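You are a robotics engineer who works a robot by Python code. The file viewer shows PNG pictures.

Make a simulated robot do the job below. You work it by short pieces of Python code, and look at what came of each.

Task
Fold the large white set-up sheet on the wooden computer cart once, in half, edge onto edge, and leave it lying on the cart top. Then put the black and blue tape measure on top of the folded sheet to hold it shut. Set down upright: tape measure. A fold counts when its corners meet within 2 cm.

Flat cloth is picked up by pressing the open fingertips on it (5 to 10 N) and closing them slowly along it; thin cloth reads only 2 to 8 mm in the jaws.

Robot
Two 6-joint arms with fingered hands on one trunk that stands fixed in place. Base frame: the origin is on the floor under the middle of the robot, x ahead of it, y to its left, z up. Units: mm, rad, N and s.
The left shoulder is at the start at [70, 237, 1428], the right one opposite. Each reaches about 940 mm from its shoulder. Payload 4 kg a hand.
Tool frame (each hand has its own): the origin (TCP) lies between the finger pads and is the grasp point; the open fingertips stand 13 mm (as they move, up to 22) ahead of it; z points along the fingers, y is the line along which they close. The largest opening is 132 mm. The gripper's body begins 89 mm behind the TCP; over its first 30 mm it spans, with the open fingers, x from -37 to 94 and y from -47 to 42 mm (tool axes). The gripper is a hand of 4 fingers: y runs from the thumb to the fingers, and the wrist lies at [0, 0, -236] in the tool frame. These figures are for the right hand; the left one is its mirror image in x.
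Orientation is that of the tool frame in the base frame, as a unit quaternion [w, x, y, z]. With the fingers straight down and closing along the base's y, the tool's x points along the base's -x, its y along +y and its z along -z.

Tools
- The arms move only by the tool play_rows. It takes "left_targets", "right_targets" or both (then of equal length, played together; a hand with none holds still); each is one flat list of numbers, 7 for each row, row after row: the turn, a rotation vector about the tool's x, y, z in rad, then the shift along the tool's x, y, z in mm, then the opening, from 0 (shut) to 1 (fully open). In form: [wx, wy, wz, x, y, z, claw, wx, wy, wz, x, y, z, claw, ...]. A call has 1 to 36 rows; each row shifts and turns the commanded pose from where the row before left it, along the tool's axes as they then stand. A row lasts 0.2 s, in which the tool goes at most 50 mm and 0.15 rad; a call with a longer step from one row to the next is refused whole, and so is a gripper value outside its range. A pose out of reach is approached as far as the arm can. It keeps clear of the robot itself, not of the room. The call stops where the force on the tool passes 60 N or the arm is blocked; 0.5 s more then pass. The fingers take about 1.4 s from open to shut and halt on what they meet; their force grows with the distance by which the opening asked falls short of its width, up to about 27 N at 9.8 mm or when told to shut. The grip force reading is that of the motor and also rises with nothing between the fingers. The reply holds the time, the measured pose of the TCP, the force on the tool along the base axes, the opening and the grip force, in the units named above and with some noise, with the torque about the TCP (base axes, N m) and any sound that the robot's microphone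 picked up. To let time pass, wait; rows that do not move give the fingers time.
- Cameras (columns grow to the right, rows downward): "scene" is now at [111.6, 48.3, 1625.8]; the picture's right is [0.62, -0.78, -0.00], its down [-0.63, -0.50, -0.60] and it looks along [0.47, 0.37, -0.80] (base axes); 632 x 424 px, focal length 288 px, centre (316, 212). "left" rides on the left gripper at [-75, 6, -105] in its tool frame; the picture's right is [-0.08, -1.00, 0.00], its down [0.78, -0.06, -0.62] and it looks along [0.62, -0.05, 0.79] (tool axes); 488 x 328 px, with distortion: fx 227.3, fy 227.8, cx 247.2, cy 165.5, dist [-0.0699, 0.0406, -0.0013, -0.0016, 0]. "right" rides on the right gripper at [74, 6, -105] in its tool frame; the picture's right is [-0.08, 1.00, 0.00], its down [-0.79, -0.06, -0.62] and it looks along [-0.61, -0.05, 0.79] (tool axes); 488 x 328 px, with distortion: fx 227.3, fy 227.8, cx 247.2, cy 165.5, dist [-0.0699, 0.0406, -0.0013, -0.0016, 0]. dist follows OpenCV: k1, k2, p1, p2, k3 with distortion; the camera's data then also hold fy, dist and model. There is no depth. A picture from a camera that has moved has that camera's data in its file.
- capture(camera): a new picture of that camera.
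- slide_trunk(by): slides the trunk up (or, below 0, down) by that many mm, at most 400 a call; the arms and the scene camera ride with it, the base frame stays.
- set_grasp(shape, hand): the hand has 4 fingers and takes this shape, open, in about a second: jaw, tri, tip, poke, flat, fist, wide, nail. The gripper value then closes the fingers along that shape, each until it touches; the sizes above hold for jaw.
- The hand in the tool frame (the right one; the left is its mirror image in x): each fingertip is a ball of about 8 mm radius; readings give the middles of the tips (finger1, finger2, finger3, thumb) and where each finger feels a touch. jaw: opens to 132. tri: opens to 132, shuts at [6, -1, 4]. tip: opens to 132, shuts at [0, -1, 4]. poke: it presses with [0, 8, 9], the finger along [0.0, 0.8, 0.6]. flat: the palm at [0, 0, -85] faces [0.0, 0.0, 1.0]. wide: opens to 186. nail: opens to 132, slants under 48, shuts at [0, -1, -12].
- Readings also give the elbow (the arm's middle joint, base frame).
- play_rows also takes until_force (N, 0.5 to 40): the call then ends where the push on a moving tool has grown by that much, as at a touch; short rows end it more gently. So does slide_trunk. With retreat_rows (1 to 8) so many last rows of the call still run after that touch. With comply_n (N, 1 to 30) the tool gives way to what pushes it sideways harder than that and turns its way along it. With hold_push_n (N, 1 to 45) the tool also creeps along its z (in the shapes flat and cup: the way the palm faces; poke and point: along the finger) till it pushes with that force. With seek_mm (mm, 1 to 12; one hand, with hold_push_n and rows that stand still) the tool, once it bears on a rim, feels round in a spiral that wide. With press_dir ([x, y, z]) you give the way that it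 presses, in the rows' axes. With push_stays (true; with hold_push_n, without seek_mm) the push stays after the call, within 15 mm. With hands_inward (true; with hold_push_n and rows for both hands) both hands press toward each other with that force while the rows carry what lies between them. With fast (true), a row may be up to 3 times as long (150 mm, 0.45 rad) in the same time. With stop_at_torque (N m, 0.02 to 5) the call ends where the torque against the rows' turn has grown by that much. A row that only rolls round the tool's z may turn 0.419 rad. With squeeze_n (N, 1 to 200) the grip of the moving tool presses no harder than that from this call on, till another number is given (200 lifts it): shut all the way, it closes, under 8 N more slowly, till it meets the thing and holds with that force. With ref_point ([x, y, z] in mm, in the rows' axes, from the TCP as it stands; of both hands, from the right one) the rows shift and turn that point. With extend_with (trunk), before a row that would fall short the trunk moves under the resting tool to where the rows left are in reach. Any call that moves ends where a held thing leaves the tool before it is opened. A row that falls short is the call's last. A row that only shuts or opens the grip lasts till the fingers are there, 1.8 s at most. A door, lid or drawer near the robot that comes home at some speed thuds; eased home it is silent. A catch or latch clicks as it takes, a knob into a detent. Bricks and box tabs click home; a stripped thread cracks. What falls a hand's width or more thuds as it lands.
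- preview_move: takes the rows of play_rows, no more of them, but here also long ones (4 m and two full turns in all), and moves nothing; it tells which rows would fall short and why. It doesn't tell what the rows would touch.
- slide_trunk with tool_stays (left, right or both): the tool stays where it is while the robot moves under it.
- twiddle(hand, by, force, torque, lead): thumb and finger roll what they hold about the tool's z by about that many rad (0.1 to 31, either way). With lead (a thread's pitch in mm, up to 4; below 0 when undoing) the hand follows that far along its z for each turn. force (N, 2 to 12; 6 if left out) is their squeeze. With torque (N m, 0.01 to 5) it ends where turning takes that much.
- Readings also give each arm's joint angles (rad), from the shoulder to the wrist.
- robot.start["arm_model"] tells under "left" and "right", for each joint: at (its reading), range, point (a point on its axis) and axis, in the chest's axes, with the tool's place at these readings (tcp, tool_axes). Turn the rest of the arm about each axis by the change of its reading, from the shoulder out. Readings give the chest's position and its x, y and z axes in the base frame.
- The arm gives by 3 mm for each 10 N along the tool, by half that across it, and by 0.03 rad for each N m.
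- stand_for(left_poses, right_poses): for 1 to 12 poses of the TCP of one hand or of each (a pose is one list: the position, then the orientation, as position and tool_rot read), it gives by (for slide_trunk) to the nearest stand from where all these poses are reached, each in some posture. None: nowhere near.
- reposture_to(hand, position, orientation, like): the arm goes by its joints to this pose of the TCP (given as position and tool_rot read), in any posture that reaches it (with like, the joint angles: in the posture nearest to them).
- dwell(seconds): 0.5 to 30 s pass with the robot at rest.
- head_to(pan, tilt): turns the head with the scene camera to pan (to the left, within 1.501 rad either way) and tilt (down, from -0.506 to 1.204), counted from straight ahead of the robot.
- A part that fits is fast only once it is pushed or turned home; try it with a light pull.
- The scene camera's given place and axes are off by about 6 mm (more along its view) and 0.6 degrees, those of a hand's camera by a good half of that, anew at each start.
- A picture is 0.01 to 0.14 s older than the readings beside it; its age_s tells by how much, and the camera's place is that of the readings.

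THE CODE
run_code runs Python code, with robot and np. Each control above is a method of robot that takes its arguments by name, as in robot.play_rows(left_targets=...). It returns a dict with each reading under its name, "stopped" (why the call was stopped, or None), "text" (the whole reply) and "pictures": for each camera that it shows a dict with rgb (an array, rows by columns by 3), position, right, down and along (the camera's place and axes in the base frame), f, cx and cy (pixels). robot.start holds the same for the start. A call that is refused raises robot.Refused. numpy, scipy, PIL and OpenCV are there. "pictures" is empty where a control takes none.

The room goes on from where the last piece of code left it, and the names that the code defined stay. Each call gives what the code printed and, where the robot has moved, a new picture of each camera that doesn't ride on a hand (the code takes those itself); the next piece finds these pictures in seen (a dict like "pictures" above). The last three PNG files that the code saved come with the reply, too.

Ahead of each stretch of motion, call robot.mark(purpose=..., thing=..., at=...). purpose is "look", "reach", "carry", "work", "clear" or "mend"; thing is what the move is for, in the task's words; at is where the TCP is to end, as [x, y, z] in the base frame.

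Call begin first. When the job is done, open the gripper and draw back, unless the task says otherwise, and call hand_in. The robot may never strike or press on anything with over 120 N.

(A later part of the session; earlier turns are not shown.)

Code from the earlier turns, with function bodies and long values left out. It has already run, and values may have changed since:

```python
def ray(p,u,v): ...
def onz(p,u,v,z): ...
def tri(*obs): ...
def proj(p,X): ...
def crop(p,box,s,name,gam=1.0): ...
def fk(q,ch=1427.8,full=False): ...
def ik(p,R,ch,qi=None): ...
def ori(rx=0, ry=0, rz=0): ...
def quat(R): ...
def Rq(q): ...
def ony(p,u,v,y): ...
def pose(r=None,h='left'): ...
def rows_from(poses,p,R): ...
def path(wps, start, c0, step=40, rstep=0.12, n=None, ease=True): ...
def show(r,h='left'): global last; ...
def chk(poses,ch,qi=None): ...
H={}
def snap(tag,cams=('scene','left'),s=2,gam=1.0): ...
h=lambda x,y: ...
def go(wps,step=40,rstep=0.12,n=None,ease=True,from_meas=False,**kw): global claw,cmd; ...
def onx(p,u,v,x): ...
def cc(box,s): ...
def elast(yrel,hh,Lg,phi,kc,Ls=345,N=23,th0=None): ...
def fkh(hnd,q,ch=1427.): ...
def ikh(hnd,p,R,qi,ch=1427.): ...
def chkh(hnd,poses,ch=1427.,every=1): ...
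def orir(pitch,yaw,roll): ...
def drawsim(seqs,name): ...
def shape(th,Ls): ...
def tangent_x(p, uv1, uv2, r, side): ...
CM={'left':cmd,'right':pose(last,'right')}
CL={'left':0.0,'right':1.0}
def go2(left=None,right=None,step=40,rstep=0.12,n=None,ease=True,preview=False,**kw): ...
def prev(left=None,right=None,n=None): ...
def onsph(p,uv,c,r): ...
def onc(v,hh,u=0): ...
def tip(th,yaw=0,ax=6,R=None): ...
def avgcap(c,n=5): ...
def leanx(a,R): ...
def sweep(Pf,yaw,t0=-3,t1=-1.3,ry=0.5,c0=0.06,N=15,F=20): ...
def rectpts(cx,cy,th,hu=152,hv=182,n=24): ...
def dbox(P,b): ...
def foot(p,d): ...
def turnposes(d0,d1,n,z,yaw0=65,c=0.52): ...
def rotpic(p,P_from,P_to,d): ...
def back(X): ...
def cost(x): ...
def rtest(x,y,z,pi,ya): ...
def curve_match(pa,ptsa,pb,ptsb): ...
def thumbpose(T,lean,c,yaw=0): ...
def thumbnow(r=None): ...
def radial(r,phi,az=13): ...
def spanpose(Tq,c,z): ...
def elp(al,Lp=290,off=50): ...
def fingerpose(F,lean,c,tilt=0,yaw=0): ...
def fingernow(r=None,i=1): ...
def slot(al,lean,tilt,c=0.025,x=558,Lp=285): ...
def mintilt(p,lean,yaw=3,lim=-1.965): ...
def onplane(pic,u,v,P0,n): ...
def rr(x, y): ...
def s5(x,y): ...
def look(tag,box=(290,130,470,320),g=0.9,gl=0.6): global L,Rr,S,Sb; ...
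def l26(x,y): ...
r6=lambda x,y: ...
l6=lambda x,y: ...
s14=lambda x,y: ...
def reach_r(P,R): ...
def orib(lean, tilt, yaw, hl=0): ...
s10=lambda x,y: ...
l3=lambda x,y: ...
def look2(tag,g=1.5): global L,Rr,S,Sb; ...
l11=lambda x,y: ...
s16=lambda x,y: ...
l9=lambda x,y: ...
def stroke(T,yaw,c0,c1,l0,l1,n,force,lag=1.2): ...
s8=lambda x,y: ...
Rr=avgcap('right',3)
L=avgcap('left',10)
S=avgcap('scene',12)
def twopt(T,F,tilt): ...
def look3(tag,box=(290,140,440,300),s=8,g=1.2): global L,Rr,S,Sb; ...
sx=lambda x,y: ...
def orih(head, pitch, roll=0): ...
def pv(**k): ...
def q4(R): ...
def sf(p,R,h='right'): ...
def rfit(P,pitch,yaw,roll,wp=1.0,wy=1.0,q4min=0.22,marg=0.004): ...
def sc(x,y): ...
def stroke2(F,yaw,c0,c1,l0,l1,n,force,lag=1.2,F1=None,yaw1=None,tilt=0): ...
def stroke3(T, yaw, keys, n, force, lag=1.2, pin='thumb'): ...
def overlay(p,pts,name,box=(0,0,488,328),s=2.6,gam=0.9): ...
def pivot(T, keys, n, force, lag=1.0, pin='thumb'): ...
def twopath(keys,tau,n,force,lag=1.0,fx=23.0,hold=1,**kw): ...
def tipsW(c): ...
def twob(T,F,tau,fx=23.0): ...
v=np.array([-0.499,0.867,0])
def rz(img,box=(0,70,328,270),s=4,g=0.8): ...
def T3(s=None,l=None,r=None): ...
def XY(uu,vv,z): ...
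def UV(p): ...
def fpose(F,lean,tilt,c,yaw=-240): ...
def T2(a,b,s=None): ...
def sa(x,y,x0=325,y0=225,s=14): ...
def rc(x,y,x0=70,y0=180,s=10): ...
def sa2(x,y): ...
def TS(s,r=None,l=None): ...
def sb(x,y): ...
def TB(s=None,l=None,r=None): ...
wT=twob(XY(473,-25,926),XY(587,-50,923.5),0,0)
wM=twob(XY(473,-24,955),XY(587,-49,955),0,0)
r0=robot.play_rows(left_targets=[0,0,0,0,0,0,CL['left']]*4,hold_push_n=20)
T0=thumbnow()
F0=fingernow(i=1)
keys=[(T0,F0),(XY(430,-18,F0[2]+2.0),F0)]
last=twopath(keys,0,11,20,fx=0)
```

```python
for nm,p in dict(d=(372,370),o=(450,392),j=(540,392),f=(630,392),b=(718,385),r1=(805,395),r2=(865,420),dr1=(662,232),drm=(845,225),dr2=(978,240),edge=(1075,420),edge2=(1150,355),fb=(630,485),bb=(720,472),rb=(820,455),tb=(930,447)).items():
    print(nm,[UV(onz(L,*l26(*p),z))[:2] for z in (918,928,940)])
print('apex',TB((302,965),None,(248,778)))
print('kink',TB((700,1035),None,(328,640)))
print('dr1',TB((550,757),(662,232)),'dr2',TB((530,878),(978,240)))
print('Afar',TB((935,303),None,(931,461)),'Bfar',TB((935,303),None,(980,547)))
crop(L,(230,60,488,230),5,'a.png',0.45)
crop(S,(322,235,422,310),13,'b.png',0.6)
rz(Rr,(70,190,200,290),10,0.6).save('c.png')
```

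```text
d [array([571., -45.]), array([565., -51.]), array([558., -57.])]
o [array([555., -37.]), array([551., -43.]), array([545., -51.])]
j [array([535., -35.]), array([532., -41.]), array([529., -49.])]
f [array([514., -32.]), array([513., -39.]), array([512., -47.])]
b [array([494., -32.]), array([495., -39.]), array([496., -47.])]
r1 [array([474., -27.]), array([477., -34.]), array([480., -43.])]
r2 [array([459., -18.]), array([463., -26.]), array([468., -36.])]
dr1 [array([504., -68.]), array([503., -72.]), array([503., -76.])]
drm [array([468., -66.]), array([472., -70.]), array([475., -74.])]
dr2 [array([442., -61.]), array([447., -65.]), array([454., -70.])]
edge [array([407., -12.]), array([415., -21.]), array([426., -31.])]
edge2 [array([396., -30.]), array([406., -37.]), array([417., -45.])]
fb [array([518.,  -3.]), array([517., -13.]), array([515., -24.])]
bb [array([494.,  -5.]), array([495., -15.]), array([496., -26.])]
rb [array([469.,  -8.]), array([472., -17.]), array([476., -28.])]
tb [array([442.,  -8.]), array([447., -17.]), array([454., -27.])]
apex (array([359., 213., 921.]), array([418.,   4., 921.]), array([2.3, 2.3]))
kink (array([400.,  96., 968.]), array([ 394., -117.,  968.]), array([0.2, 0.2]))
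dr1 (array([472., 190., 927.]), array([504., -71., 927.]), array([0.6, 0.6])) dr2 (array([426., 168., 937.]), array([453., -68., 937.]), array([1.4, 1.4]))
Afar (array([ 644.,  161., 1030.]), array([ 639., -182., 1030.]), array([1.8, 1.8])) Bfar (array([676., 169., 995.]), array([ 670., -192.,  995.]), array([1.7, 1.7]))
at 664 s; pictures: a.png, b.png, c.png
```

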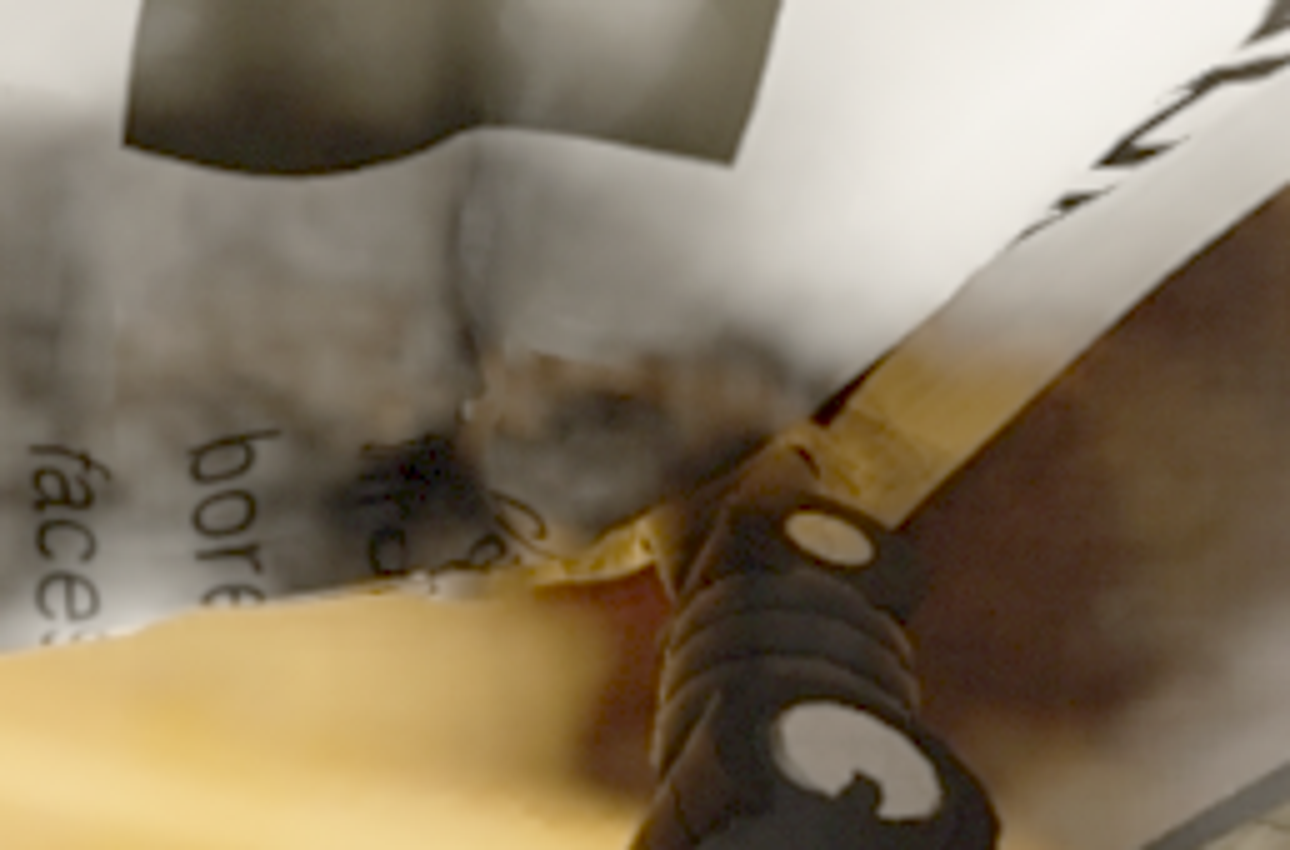

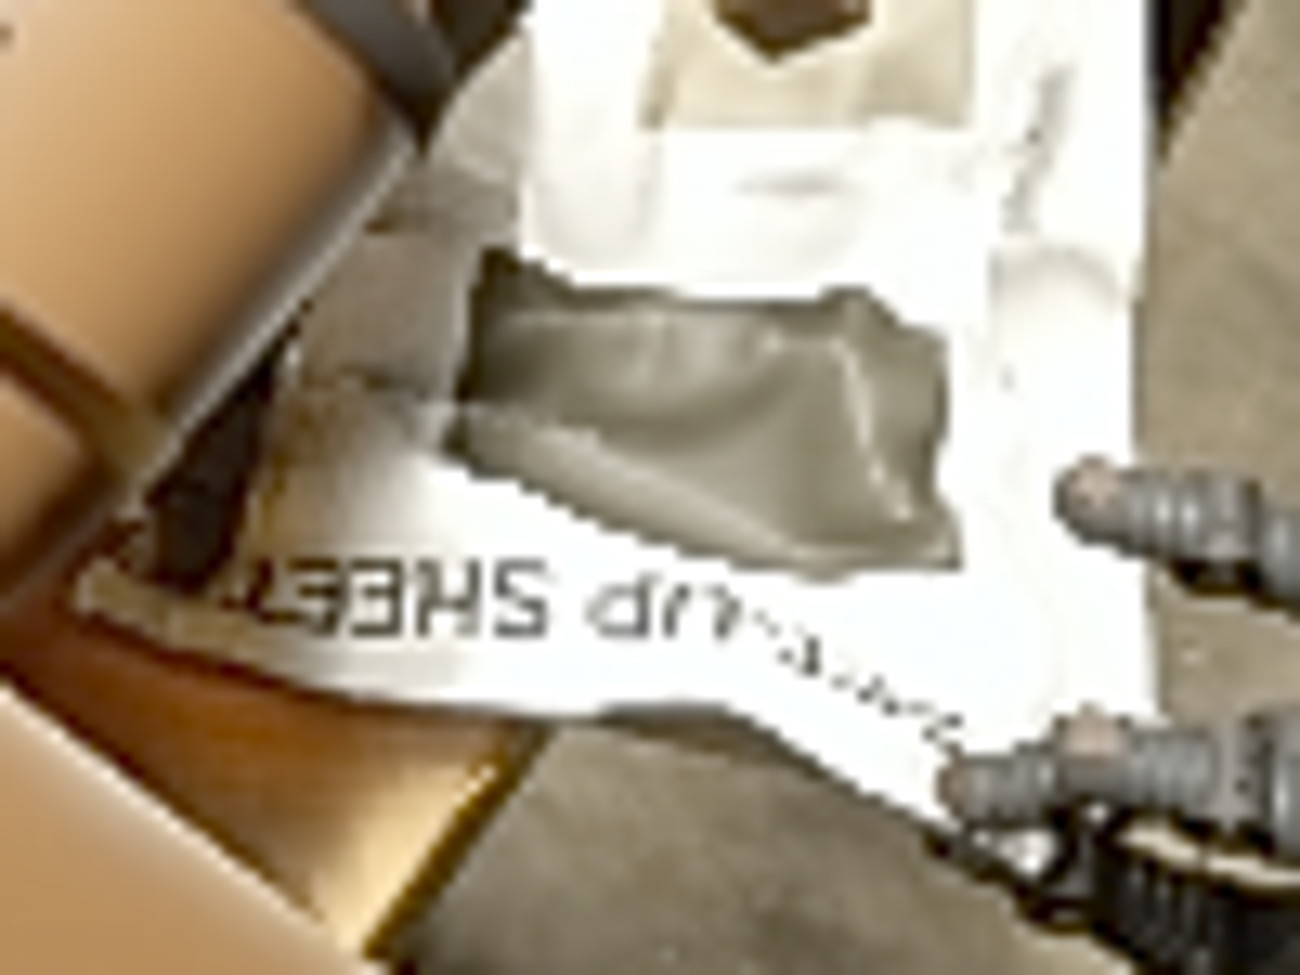

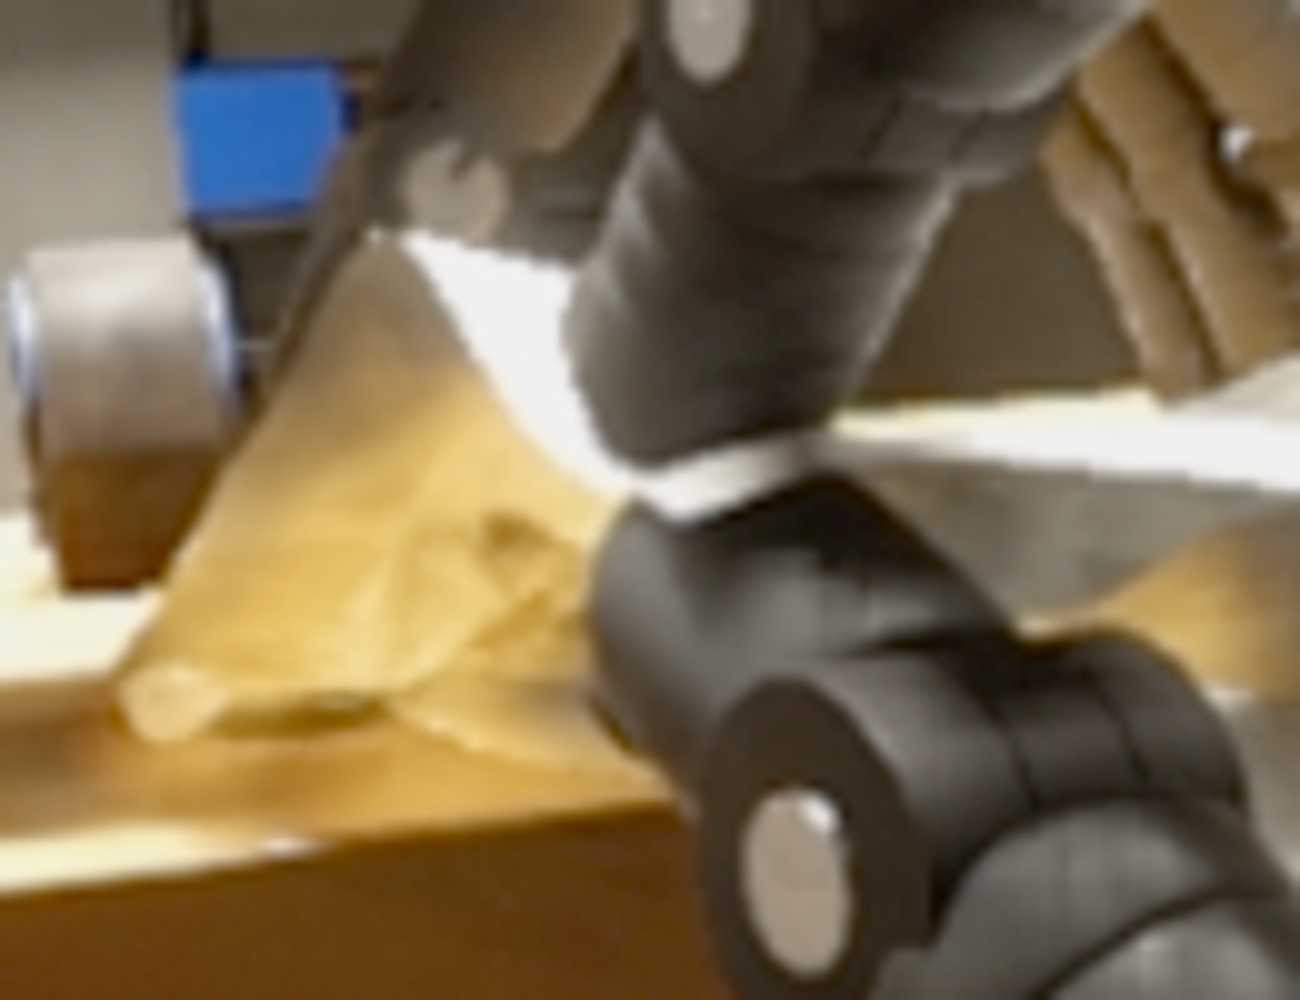

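```python
CM['left']=pose(last,'left')
F0=XY(586,-48,923.8);T0=XY(432,-19,925.3)
keys=[(T0,F0),(XY(386,-15,925.0),F0)]
print(twob(*keys[-1],0,0)[2])
last=twopath(keys,0,12,18,fx=0,lag=0.3)
print([UV(fingernow(i=i)) for i in range(3)],UV(thumbnow()));show(last,'right')
look3('c5_24',box=(290,160,440,320))
```

```text
0.9982582306912338
t 667.2 stopped None
  position [437.1, 216.6, 908.1]
  tool_rot [0.005, 0.569, 0.822, 0.008]
  wrist_force [4.7, 1.9, 19.4]
  wrist_torque [0.08, 0.21, 0.0]
  finger_gap 186.0
  grip_force 0.1
  fingertips [[-23.6, 104.7, -15.2], [0.1, 100.8, -12.2], [23.7, 101.3, -11.7], [0.4, -104.0, -18.5]]
  joint angles [-0.007, -0.075, 0.0, 1.89, -0.087, -1.866, 0.333]
  chest [-0.3, -0.1, 1426.9]
  > left joints allow a turn about the tool's z of: [3.316, -2.618]
[array([586., -71., 925.]), array([586., -47., 922.]), array([590., -24., 922.])] [384. -14. 925.]
t 667.2 stopped None
  position [426.1, 45.3, 948.5]
  tool_rot [-0.174, -0.155, 0.697, 0.678]
  wrist_force [0.4, -0.4, 0.0]
  wrist_torque [0.0, -0.03, 0.0]
  finger_gap 0.0
  grip_force 14.1
  fingertips [[23.0, 77.7, 4.3], [0.4, 6.5, 7.2], [-22.9, 77.5, 3.7], [0.1, -9.5, 3.8]]
  joint angles [0.375, -0.117, 0.0, 0.817, 1.288, -1.92, -1.946]
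  chest [-0.3, -0.1, 1426.9]
  > left joints allow a turn about the tool's z of: [3.316, -2.618]
at 670 s; pictures: scene, scene.png, left.png, r_rot.png
```

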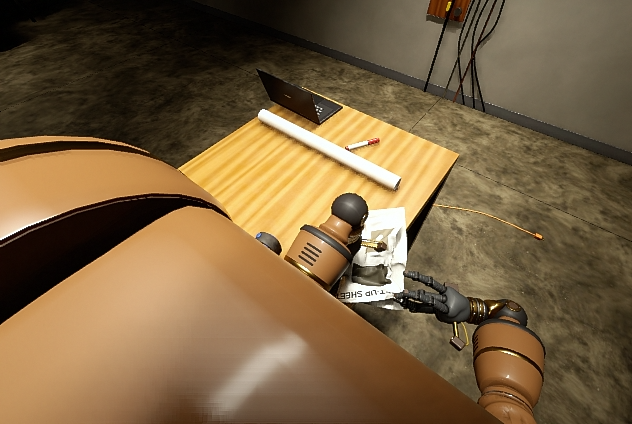

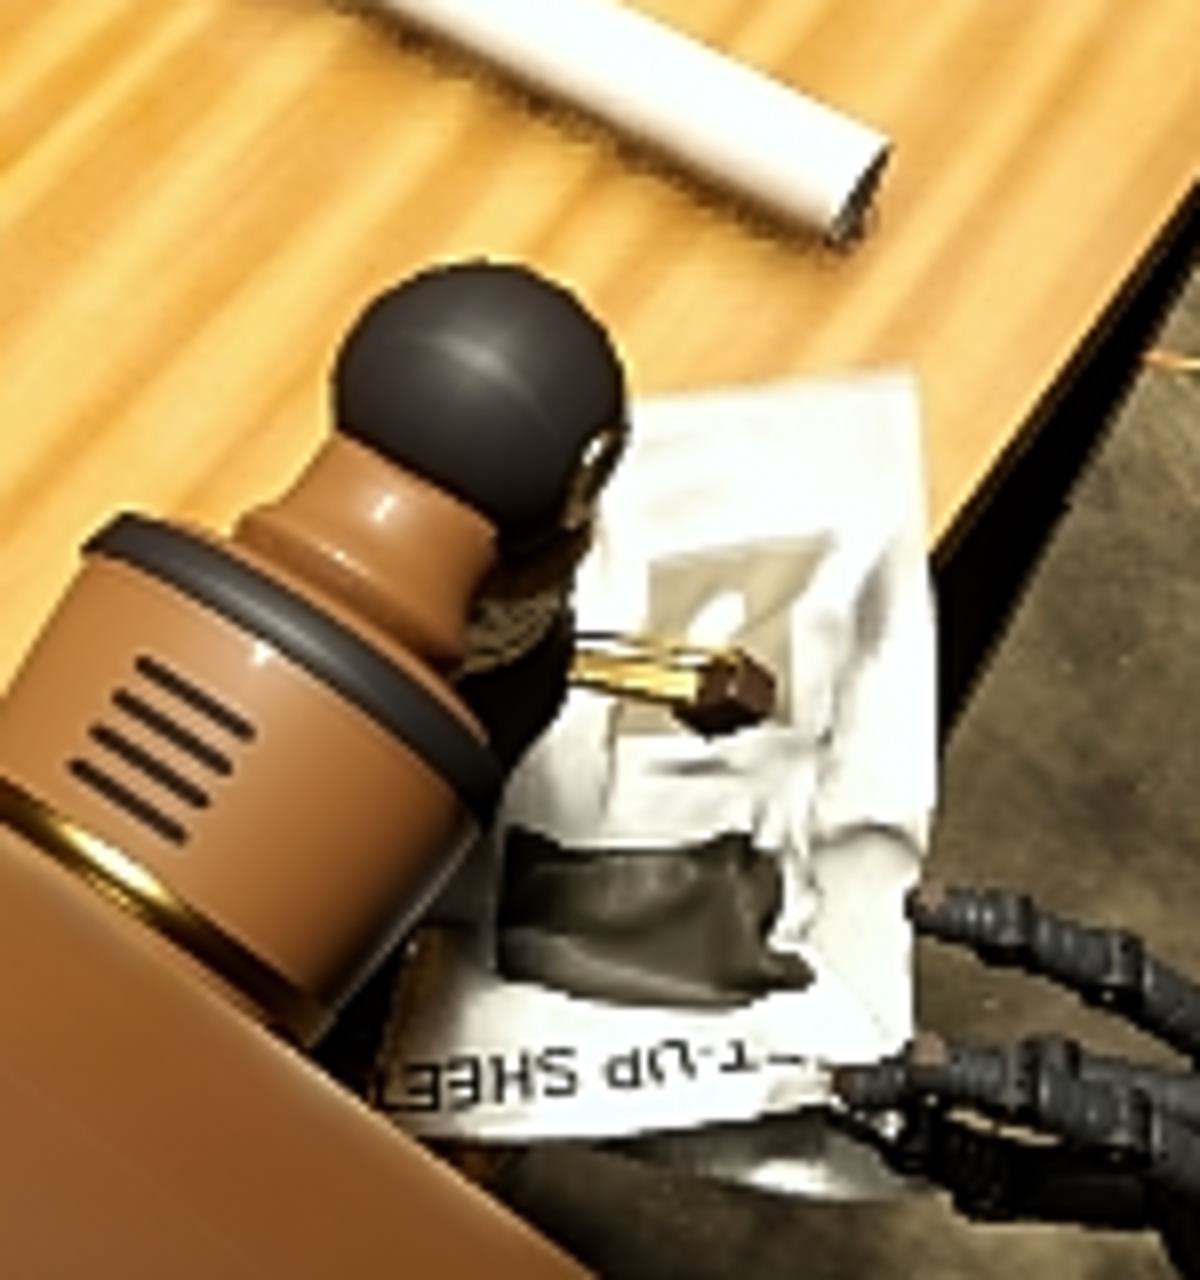

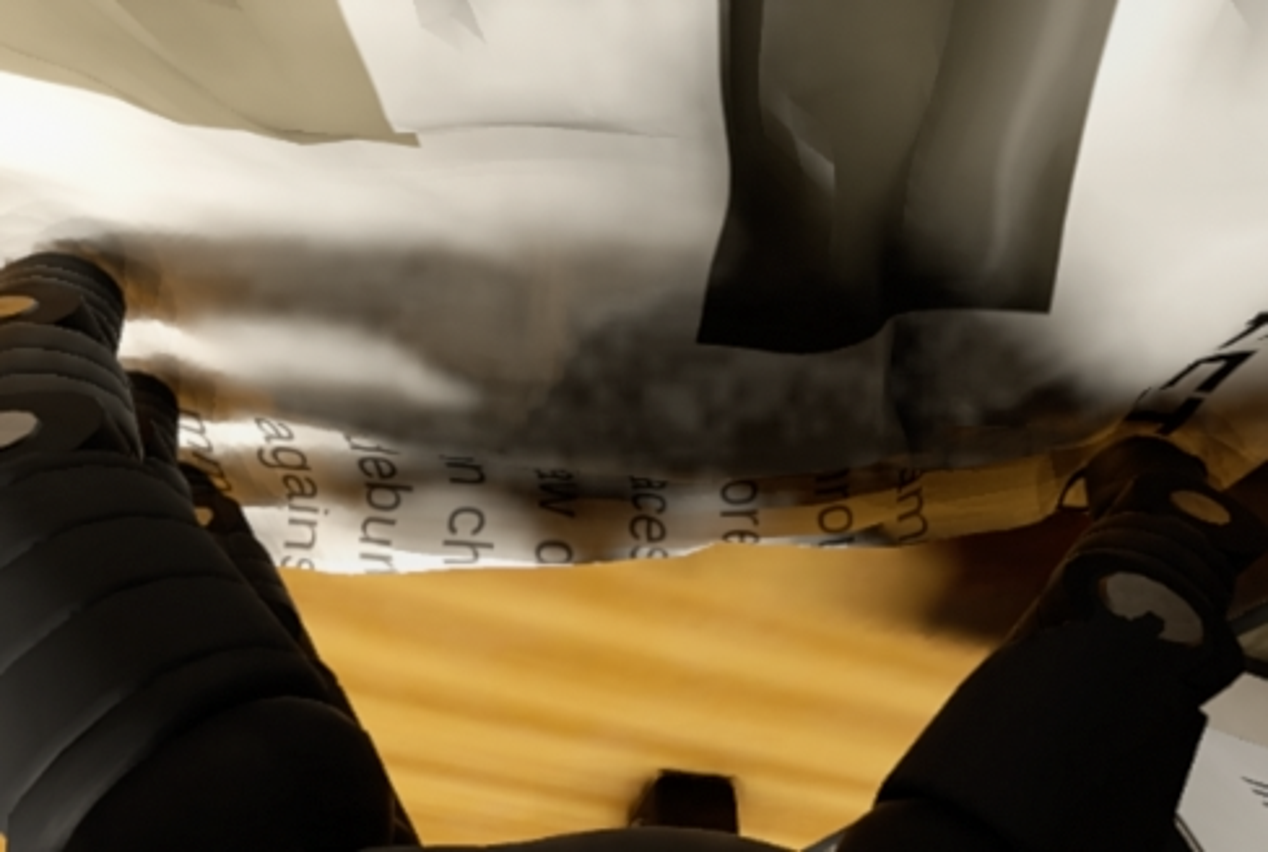

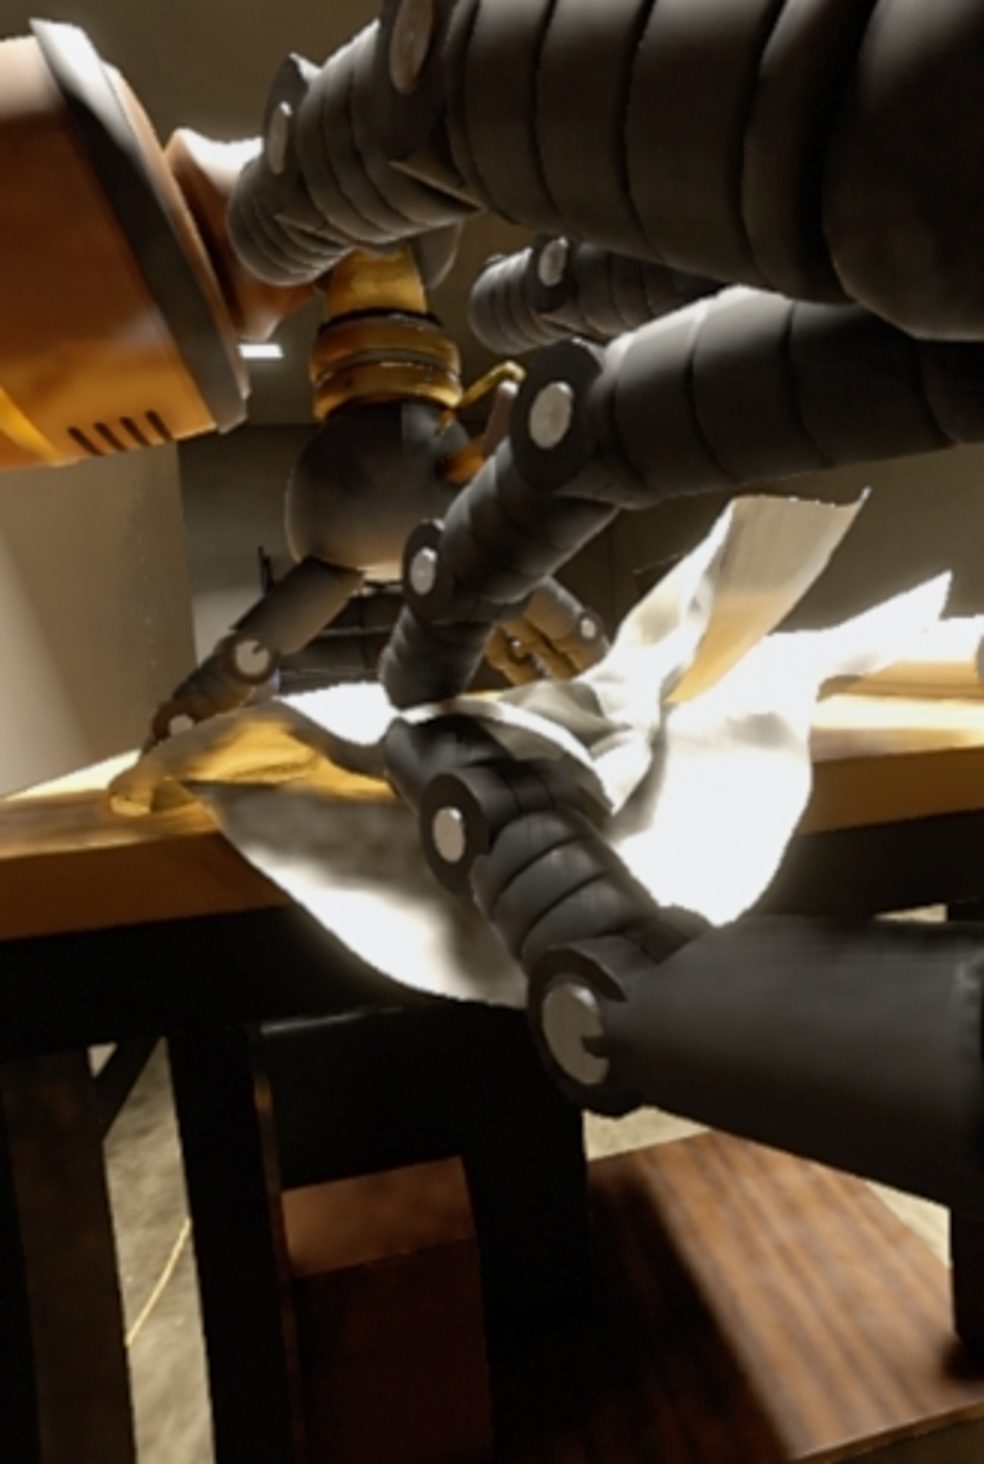

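```python
for nm,p in dict(m=(190,415),a=(272,425),d=(365,440),o=(460,462),j=(555,475),f=(650,480),b=(740,482),r1=(830,470),r2=(915,468),dr1=(698,343),dr2=(1050,313),ab=(310,573),ob=(480,570),fb=(660,555),rb=(840,545),tb=(1050,510),T=(1150,420)).items():
    print(nm,[UV(onz(L,*l26(*p),z))[:2] for z in (918,928,940)])
print('dr1',TB((505,826),(698,343)),'dr2',TB((498,972),(1050,313)))
print('lr1',TB((612,735),(420,147)))
print('apex',[UV(onz(Rr,*rr(110,800),z)) for z in (918,922,926)])
print('Afar',TB((912,372),None,(868,488)),'Bfar',TB((912,372),None,(950,572)))
rz(Rr,(20,190,260,360),5,0.6).save('c.png')
crop(S,(322,245,422,320),13,'b.png',0.6)
```

```text
m [array([581., -42.]), array([570., -48.]), array([557., -56.])]
a [array([564., -38.]), array([555., -45.]), array([545., -53.])]
d [array([546., -32.]), array([539., -40.]), array([530., -49.])]
o [array([527., -25.]), array([522., -33.]), array([516., -43.])]
j [array([507., -20.]), array([504., -29.]), array([500., -39.])]
f [array([486., -17.]), array([485., -26.]), array([484., -37.])]
b [array([466., -15.]), array([467., -24.]), array([469., -36.])]
r1 [array([447., -17.]), array([450., -26.]), array([454., -37.])]
r2 [array([428., -16.]), array([433., -25.]), array([440., -37.])]
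dr1 [array([474., -50.]), array([475., -56.]), array([475., -63.])]
dr2 [array([411., -52.]), array([418., -58.]), array([426., -64.])]
ab [array([578.,  10.]), array([568.,  -2.]), array([555., -16.])]
ob [array([532.,  11.]), array([526.,  -1.]), array([520., -15.])]
fb [array([485.,   8.]), array([485.,  -4.]), array([484., -18.])]
rb [array([441.,   8.]), array([445.,  -4.]), array([450., -18.])]
tb [array([394.,  -1.]), array([402., -11.]), array([413., -24.])]
T [array([382., -26.]), array([392., -34.]), array([404., -44.])]
dr1 (array([440., 188., 930.]), array([475., -57., 930.]), array([0.1, 0.1])) dr2 (array([395., 159., 933.]), array([421., -59., 933.]), array([0.8, 0.8]))
lr1 (array([486., 176., 939.]), array([509., -91., 939.]), array([1.1, 1.1]))
apex [array([367.,  19., 918.]), array([361., -10., 922.]), array([356., -39., 926.])]
Afar (array([ 617.,  158., 1021.]), array([ 613., -171., 1021.]), array([3., 3.])) Bfar (array([653., 162., 983.]), array([ 647., -186.,  983.]), array([2., 2.]))
at 670 s; pictures: c.png, b.png
```

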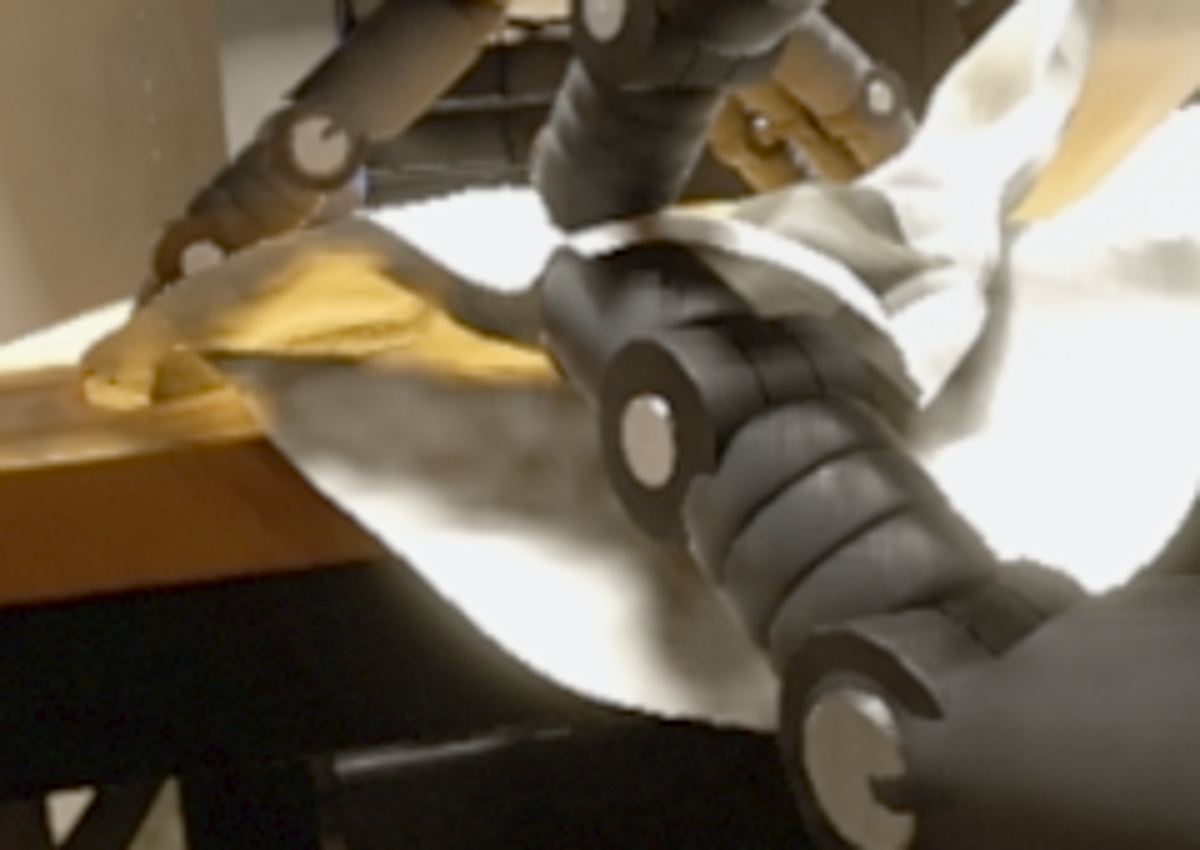

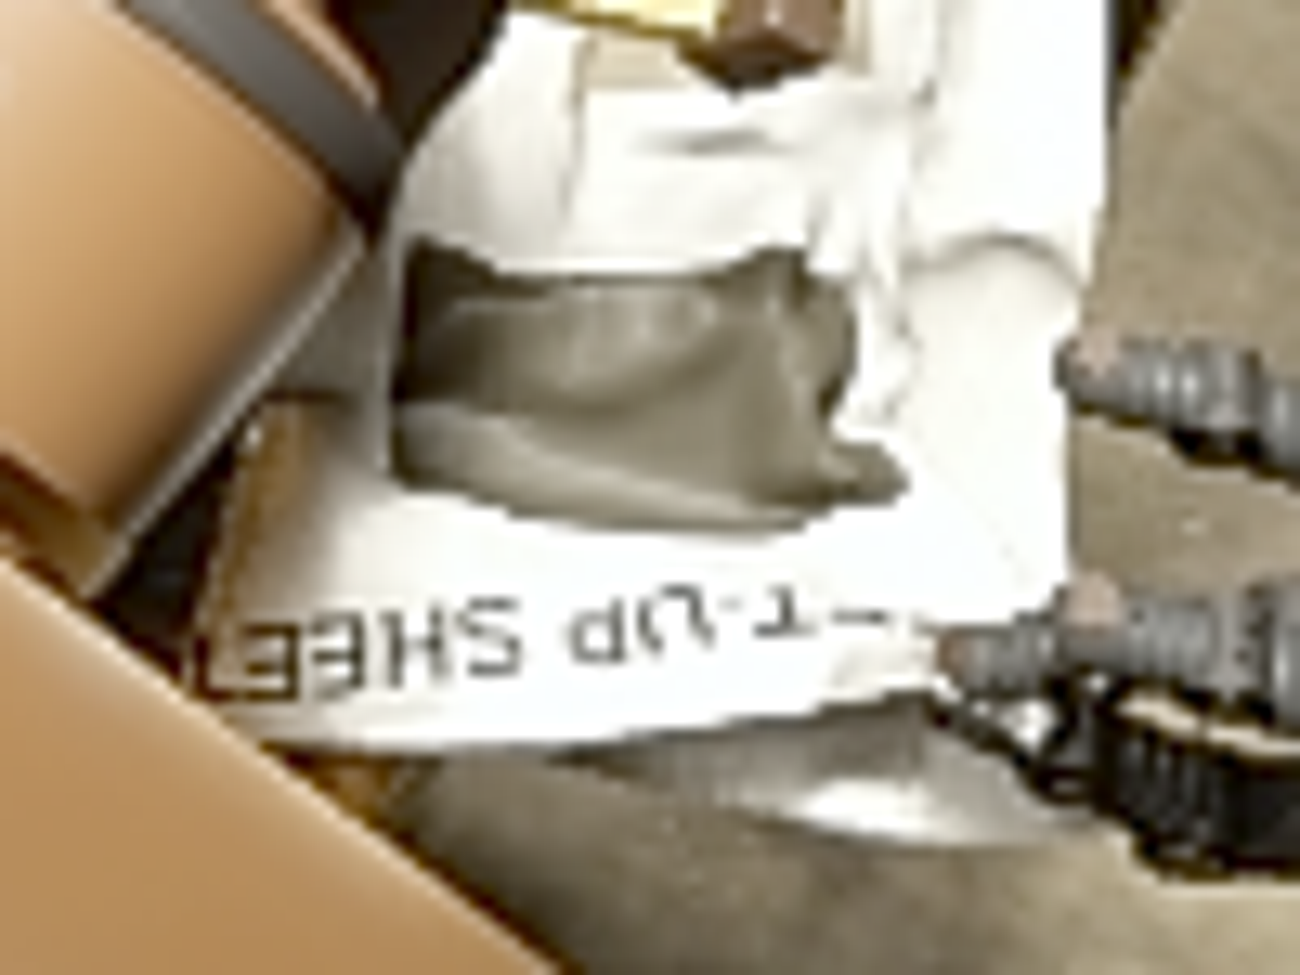

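```python
P1=XY(372,-182,955);f_=rfit(P1,-2,27,-88);print(P1,f_);R1=orir(f_[0][0],f_[0][1],-88)
print(pv(right=[(P1,R1,0.0)]))
robot.mark(purpose='work',thing='set-up sheet',at=[float(x) for x in P1])
last=go2(right=[(P1,R1,0.0)],n=6)
show(last,'left')
look3('c5_25',box=(290,170,440,330))
def sb(x,y): return sa(x,y,290,170,8)
```

```text
[413.15  28.39 955.  ] (array([-2., 27.]), array([ 0.33, -0.09,  0.  ,  0.87,  1.36, -1.96, -1.92]), np.float64(0.0), array([0., 0., 0., 0.]))
OK
t 671.7 stopped None
  position [412.2, 28.3, 955.2]
  tool_rot [-0.177, -0.152, 0.679, 0.696]
  wrist_force [-1.2, 4.3, -0.3]
  wrist_torque [-0.01, 0.0, 0.01]
  finger_gap 0.0
  grip_force 14.0
  fingertips [[23.0, 77.7, 4.3], [0.4, 6.5, 7.2], [-22.9, 77.5, 3.7], [0.1, -9.5, 3.8]]
  joint angles [0.326, -0.091, 0.0, 0.876, 1.358, -1.963, -1.923]
  chest [-2.3, -0.7, 1426.9]
  > left_touch: [-, -, -, [-0.2, -102.1, -8.5]]
  > right joints allow a turn about the tool's z of: [4.887, -1.047]
t 671.7 stopped None
  position [434.4, 215.5, 909.6]
  tool_rot [0.004, 0.568, 0.823, 0.003]
  wrist_force [-0.8, -0.5, 19.0]
  wrist_torque [-0.2, 0.29, 0.09]
  finger_gap 185.9
  grip_force 0.2
  fingertips [[-23.8, 101.8, -13.1], [0.2, 104.1, -14.0], [22.4, 104.0, -14.1], [0.5, -102.3, -17.2]]
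  joint angles [-0.007, -0.075, 0.0, 1.89, -0.08, -1.873, 0.339]
  chest [-2.3, -0.7, 1426.9]
  > left_touch: [-, -, -, [-0.2, -102.1, -8.5]]
  > right joints allow a turn about the tool's z of: [4.887, -1.047]
at 673 s; pictures: scene, scene.png, left.png, r_rot.png
```

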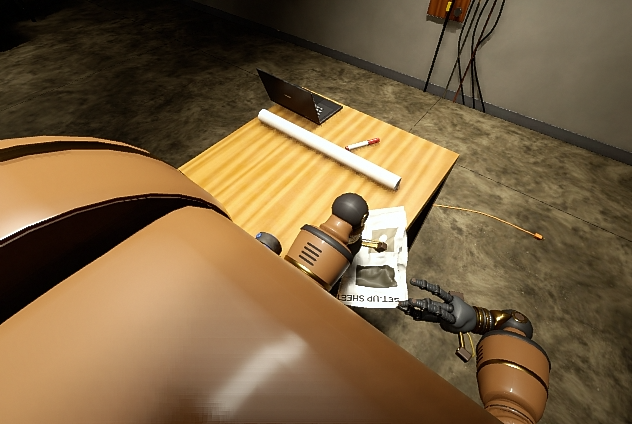

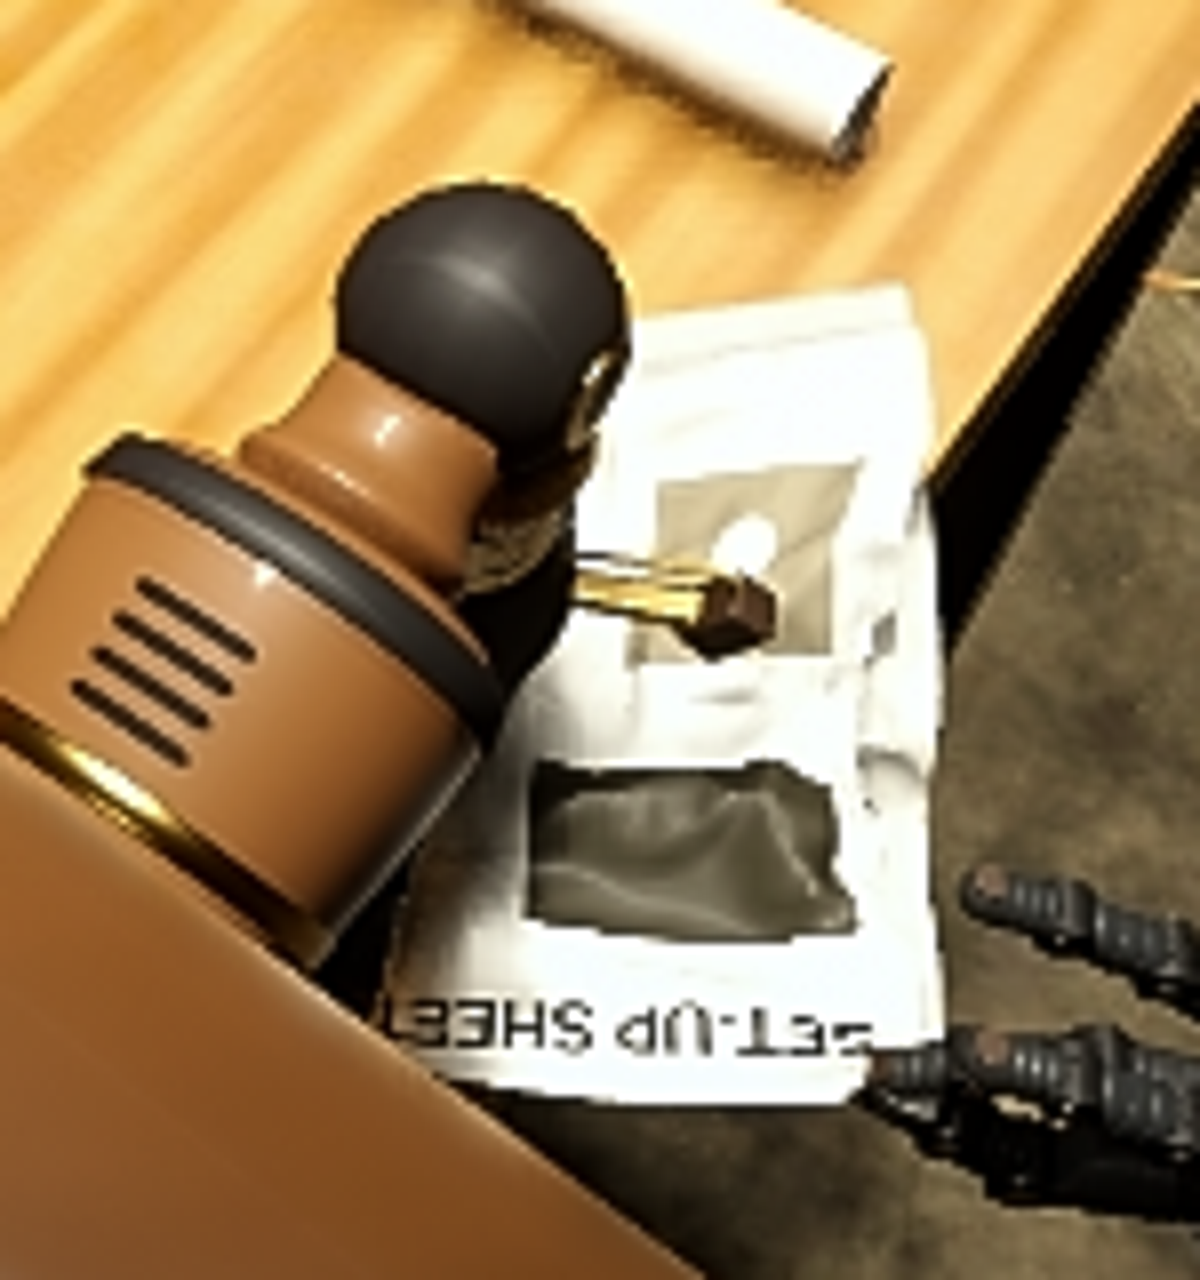

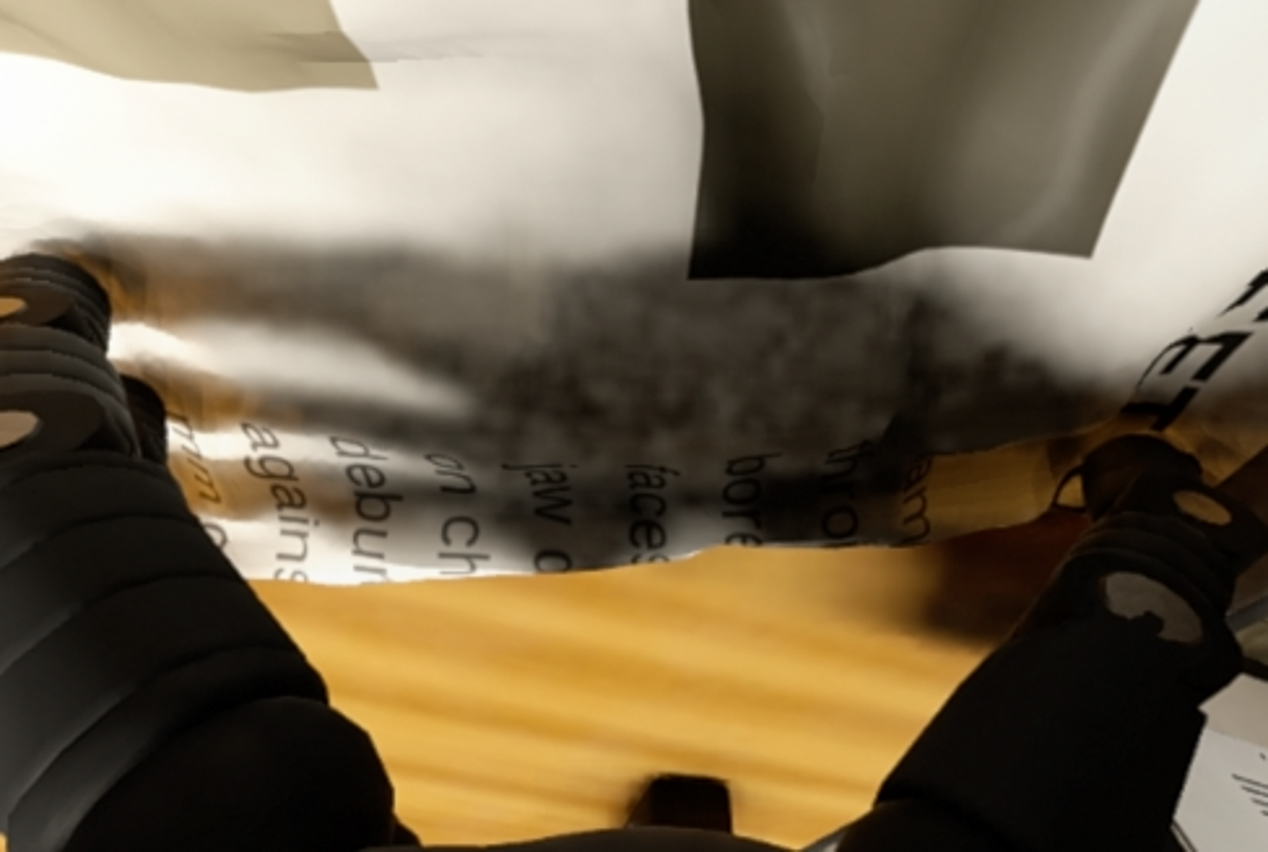

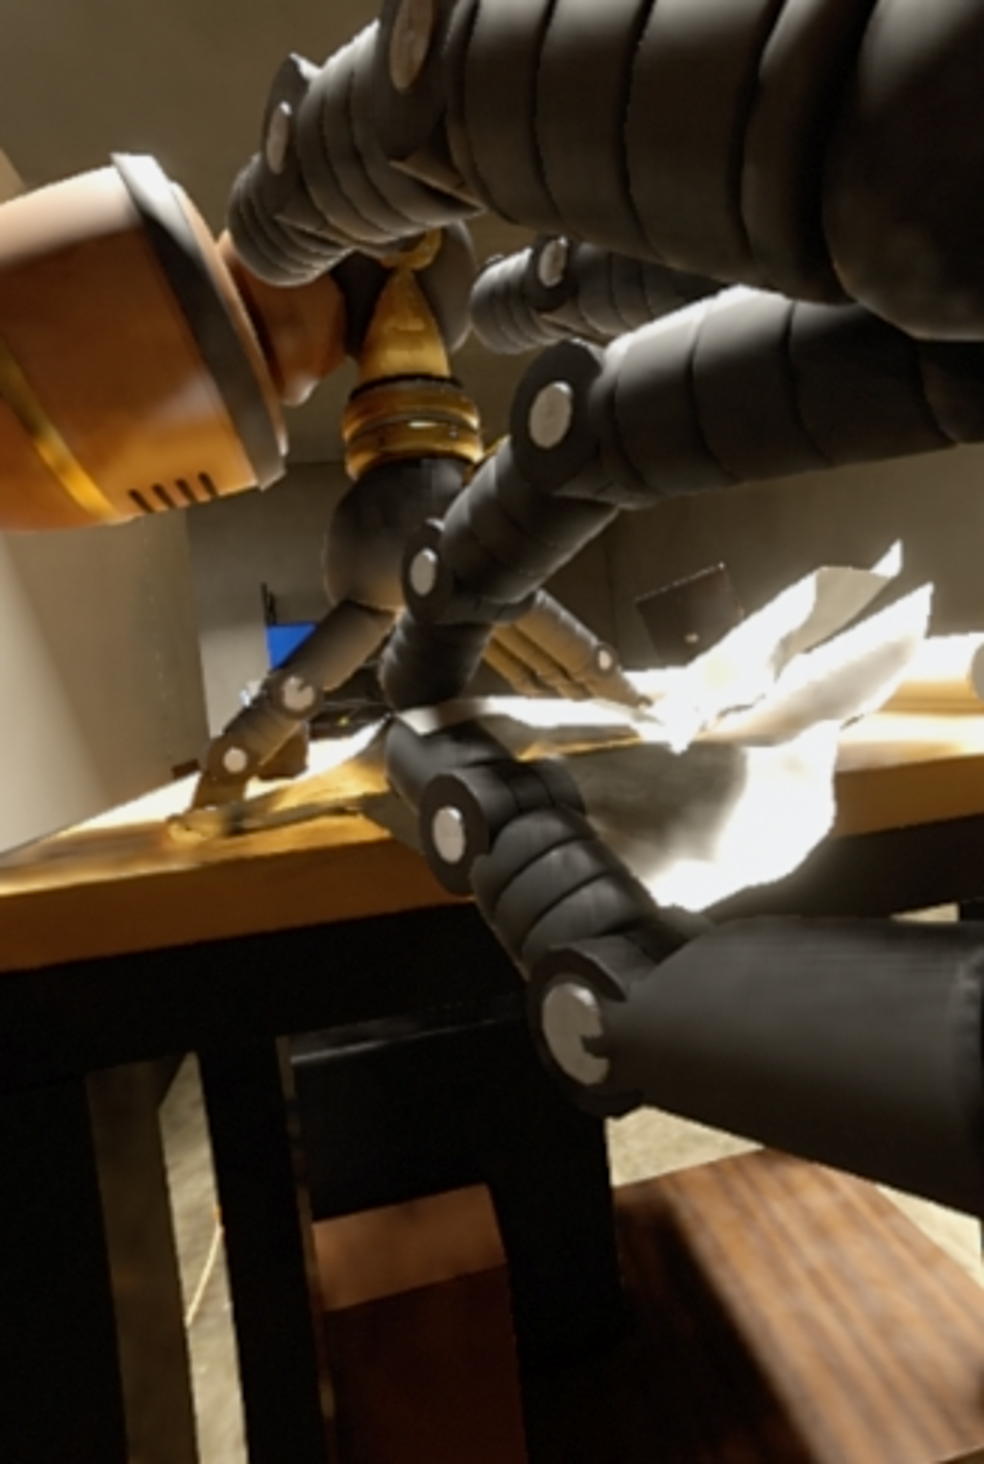

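```python
p0,R0=CM['right']
W=[(p0-v*45+np.array([0,0,2]),R0,0.45),(np.array([440,-70,965.]),orir(5,15,-88),0.45)]
print(pv(right=W))
robot.mark(purpose='clear',thing='set-up sheet',at=[440,-70,965])
r0=robot.play_rows(right_targets=[0,0,0,0,0,0,0.4]);CL['right']=0.4
last=go2(right=W,step=22)
show(last,'left')
look3('c5_26',box=(290,170,440,330))
```

```text
OK
t 677.1 stopped None
  position [439.4, -72.8, 965.4]
  tool_rot [-0.101, -0.085, 0.732, 0.669]
  wrist_force [-0.1, -0.4, 0.3]
  wrist_torque [-0.01, 0.02, -0.02]
  finger_gap 58.2
  grip_force 0.0
  fingertips [[23.2, 103.5, -12.4], [-0.1, 36.7, 4.7], [-23.0, 102.9, -11.8], [0.6, -38.8, 3.7]]
  joint angles [0.211, 0.119, 0.0, 1.152, 1.536, -1.861, -1.777]
  chest [-0.9, -1.5, 1426.6]
  > left_touch: [-, -, -, [0.5, -103.3, -7.5]]
  > right joints allow a turn about the tool's z of: [4.712, -1.222]
t 677.1 stopped None
  position [436.9, 215.4, 908.9]
  tool_rot [0.007, 0.565, 0.825, 0.006]
  wrist_force [2.1, -1.7, 20.5]
  wrist_torque [-0.03, 0.12, 0.32]
  finger_gap 184.3
  grip_force 0.1
  fingertips [[-23.6, 100.2, -12.1], [0.0, 100.6, -12.3], [22.8, 102.4, -12.5], [0.0, -103.4, -17.2]]
  joint angles [-0.007, -0.077, 0.0, 1.892, -0.082, -1.868, 0.344]
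  chest [-0.9, -1.5, 1426.6]
  > left_touch: [-, -, -, [0.5, -103.3, -7.5]]
  > right joints allow a turn about the tool's z of: [4.712, -1.222]
at 677 s; pictures: scene, scene.png, left.png, r_rot.png
```

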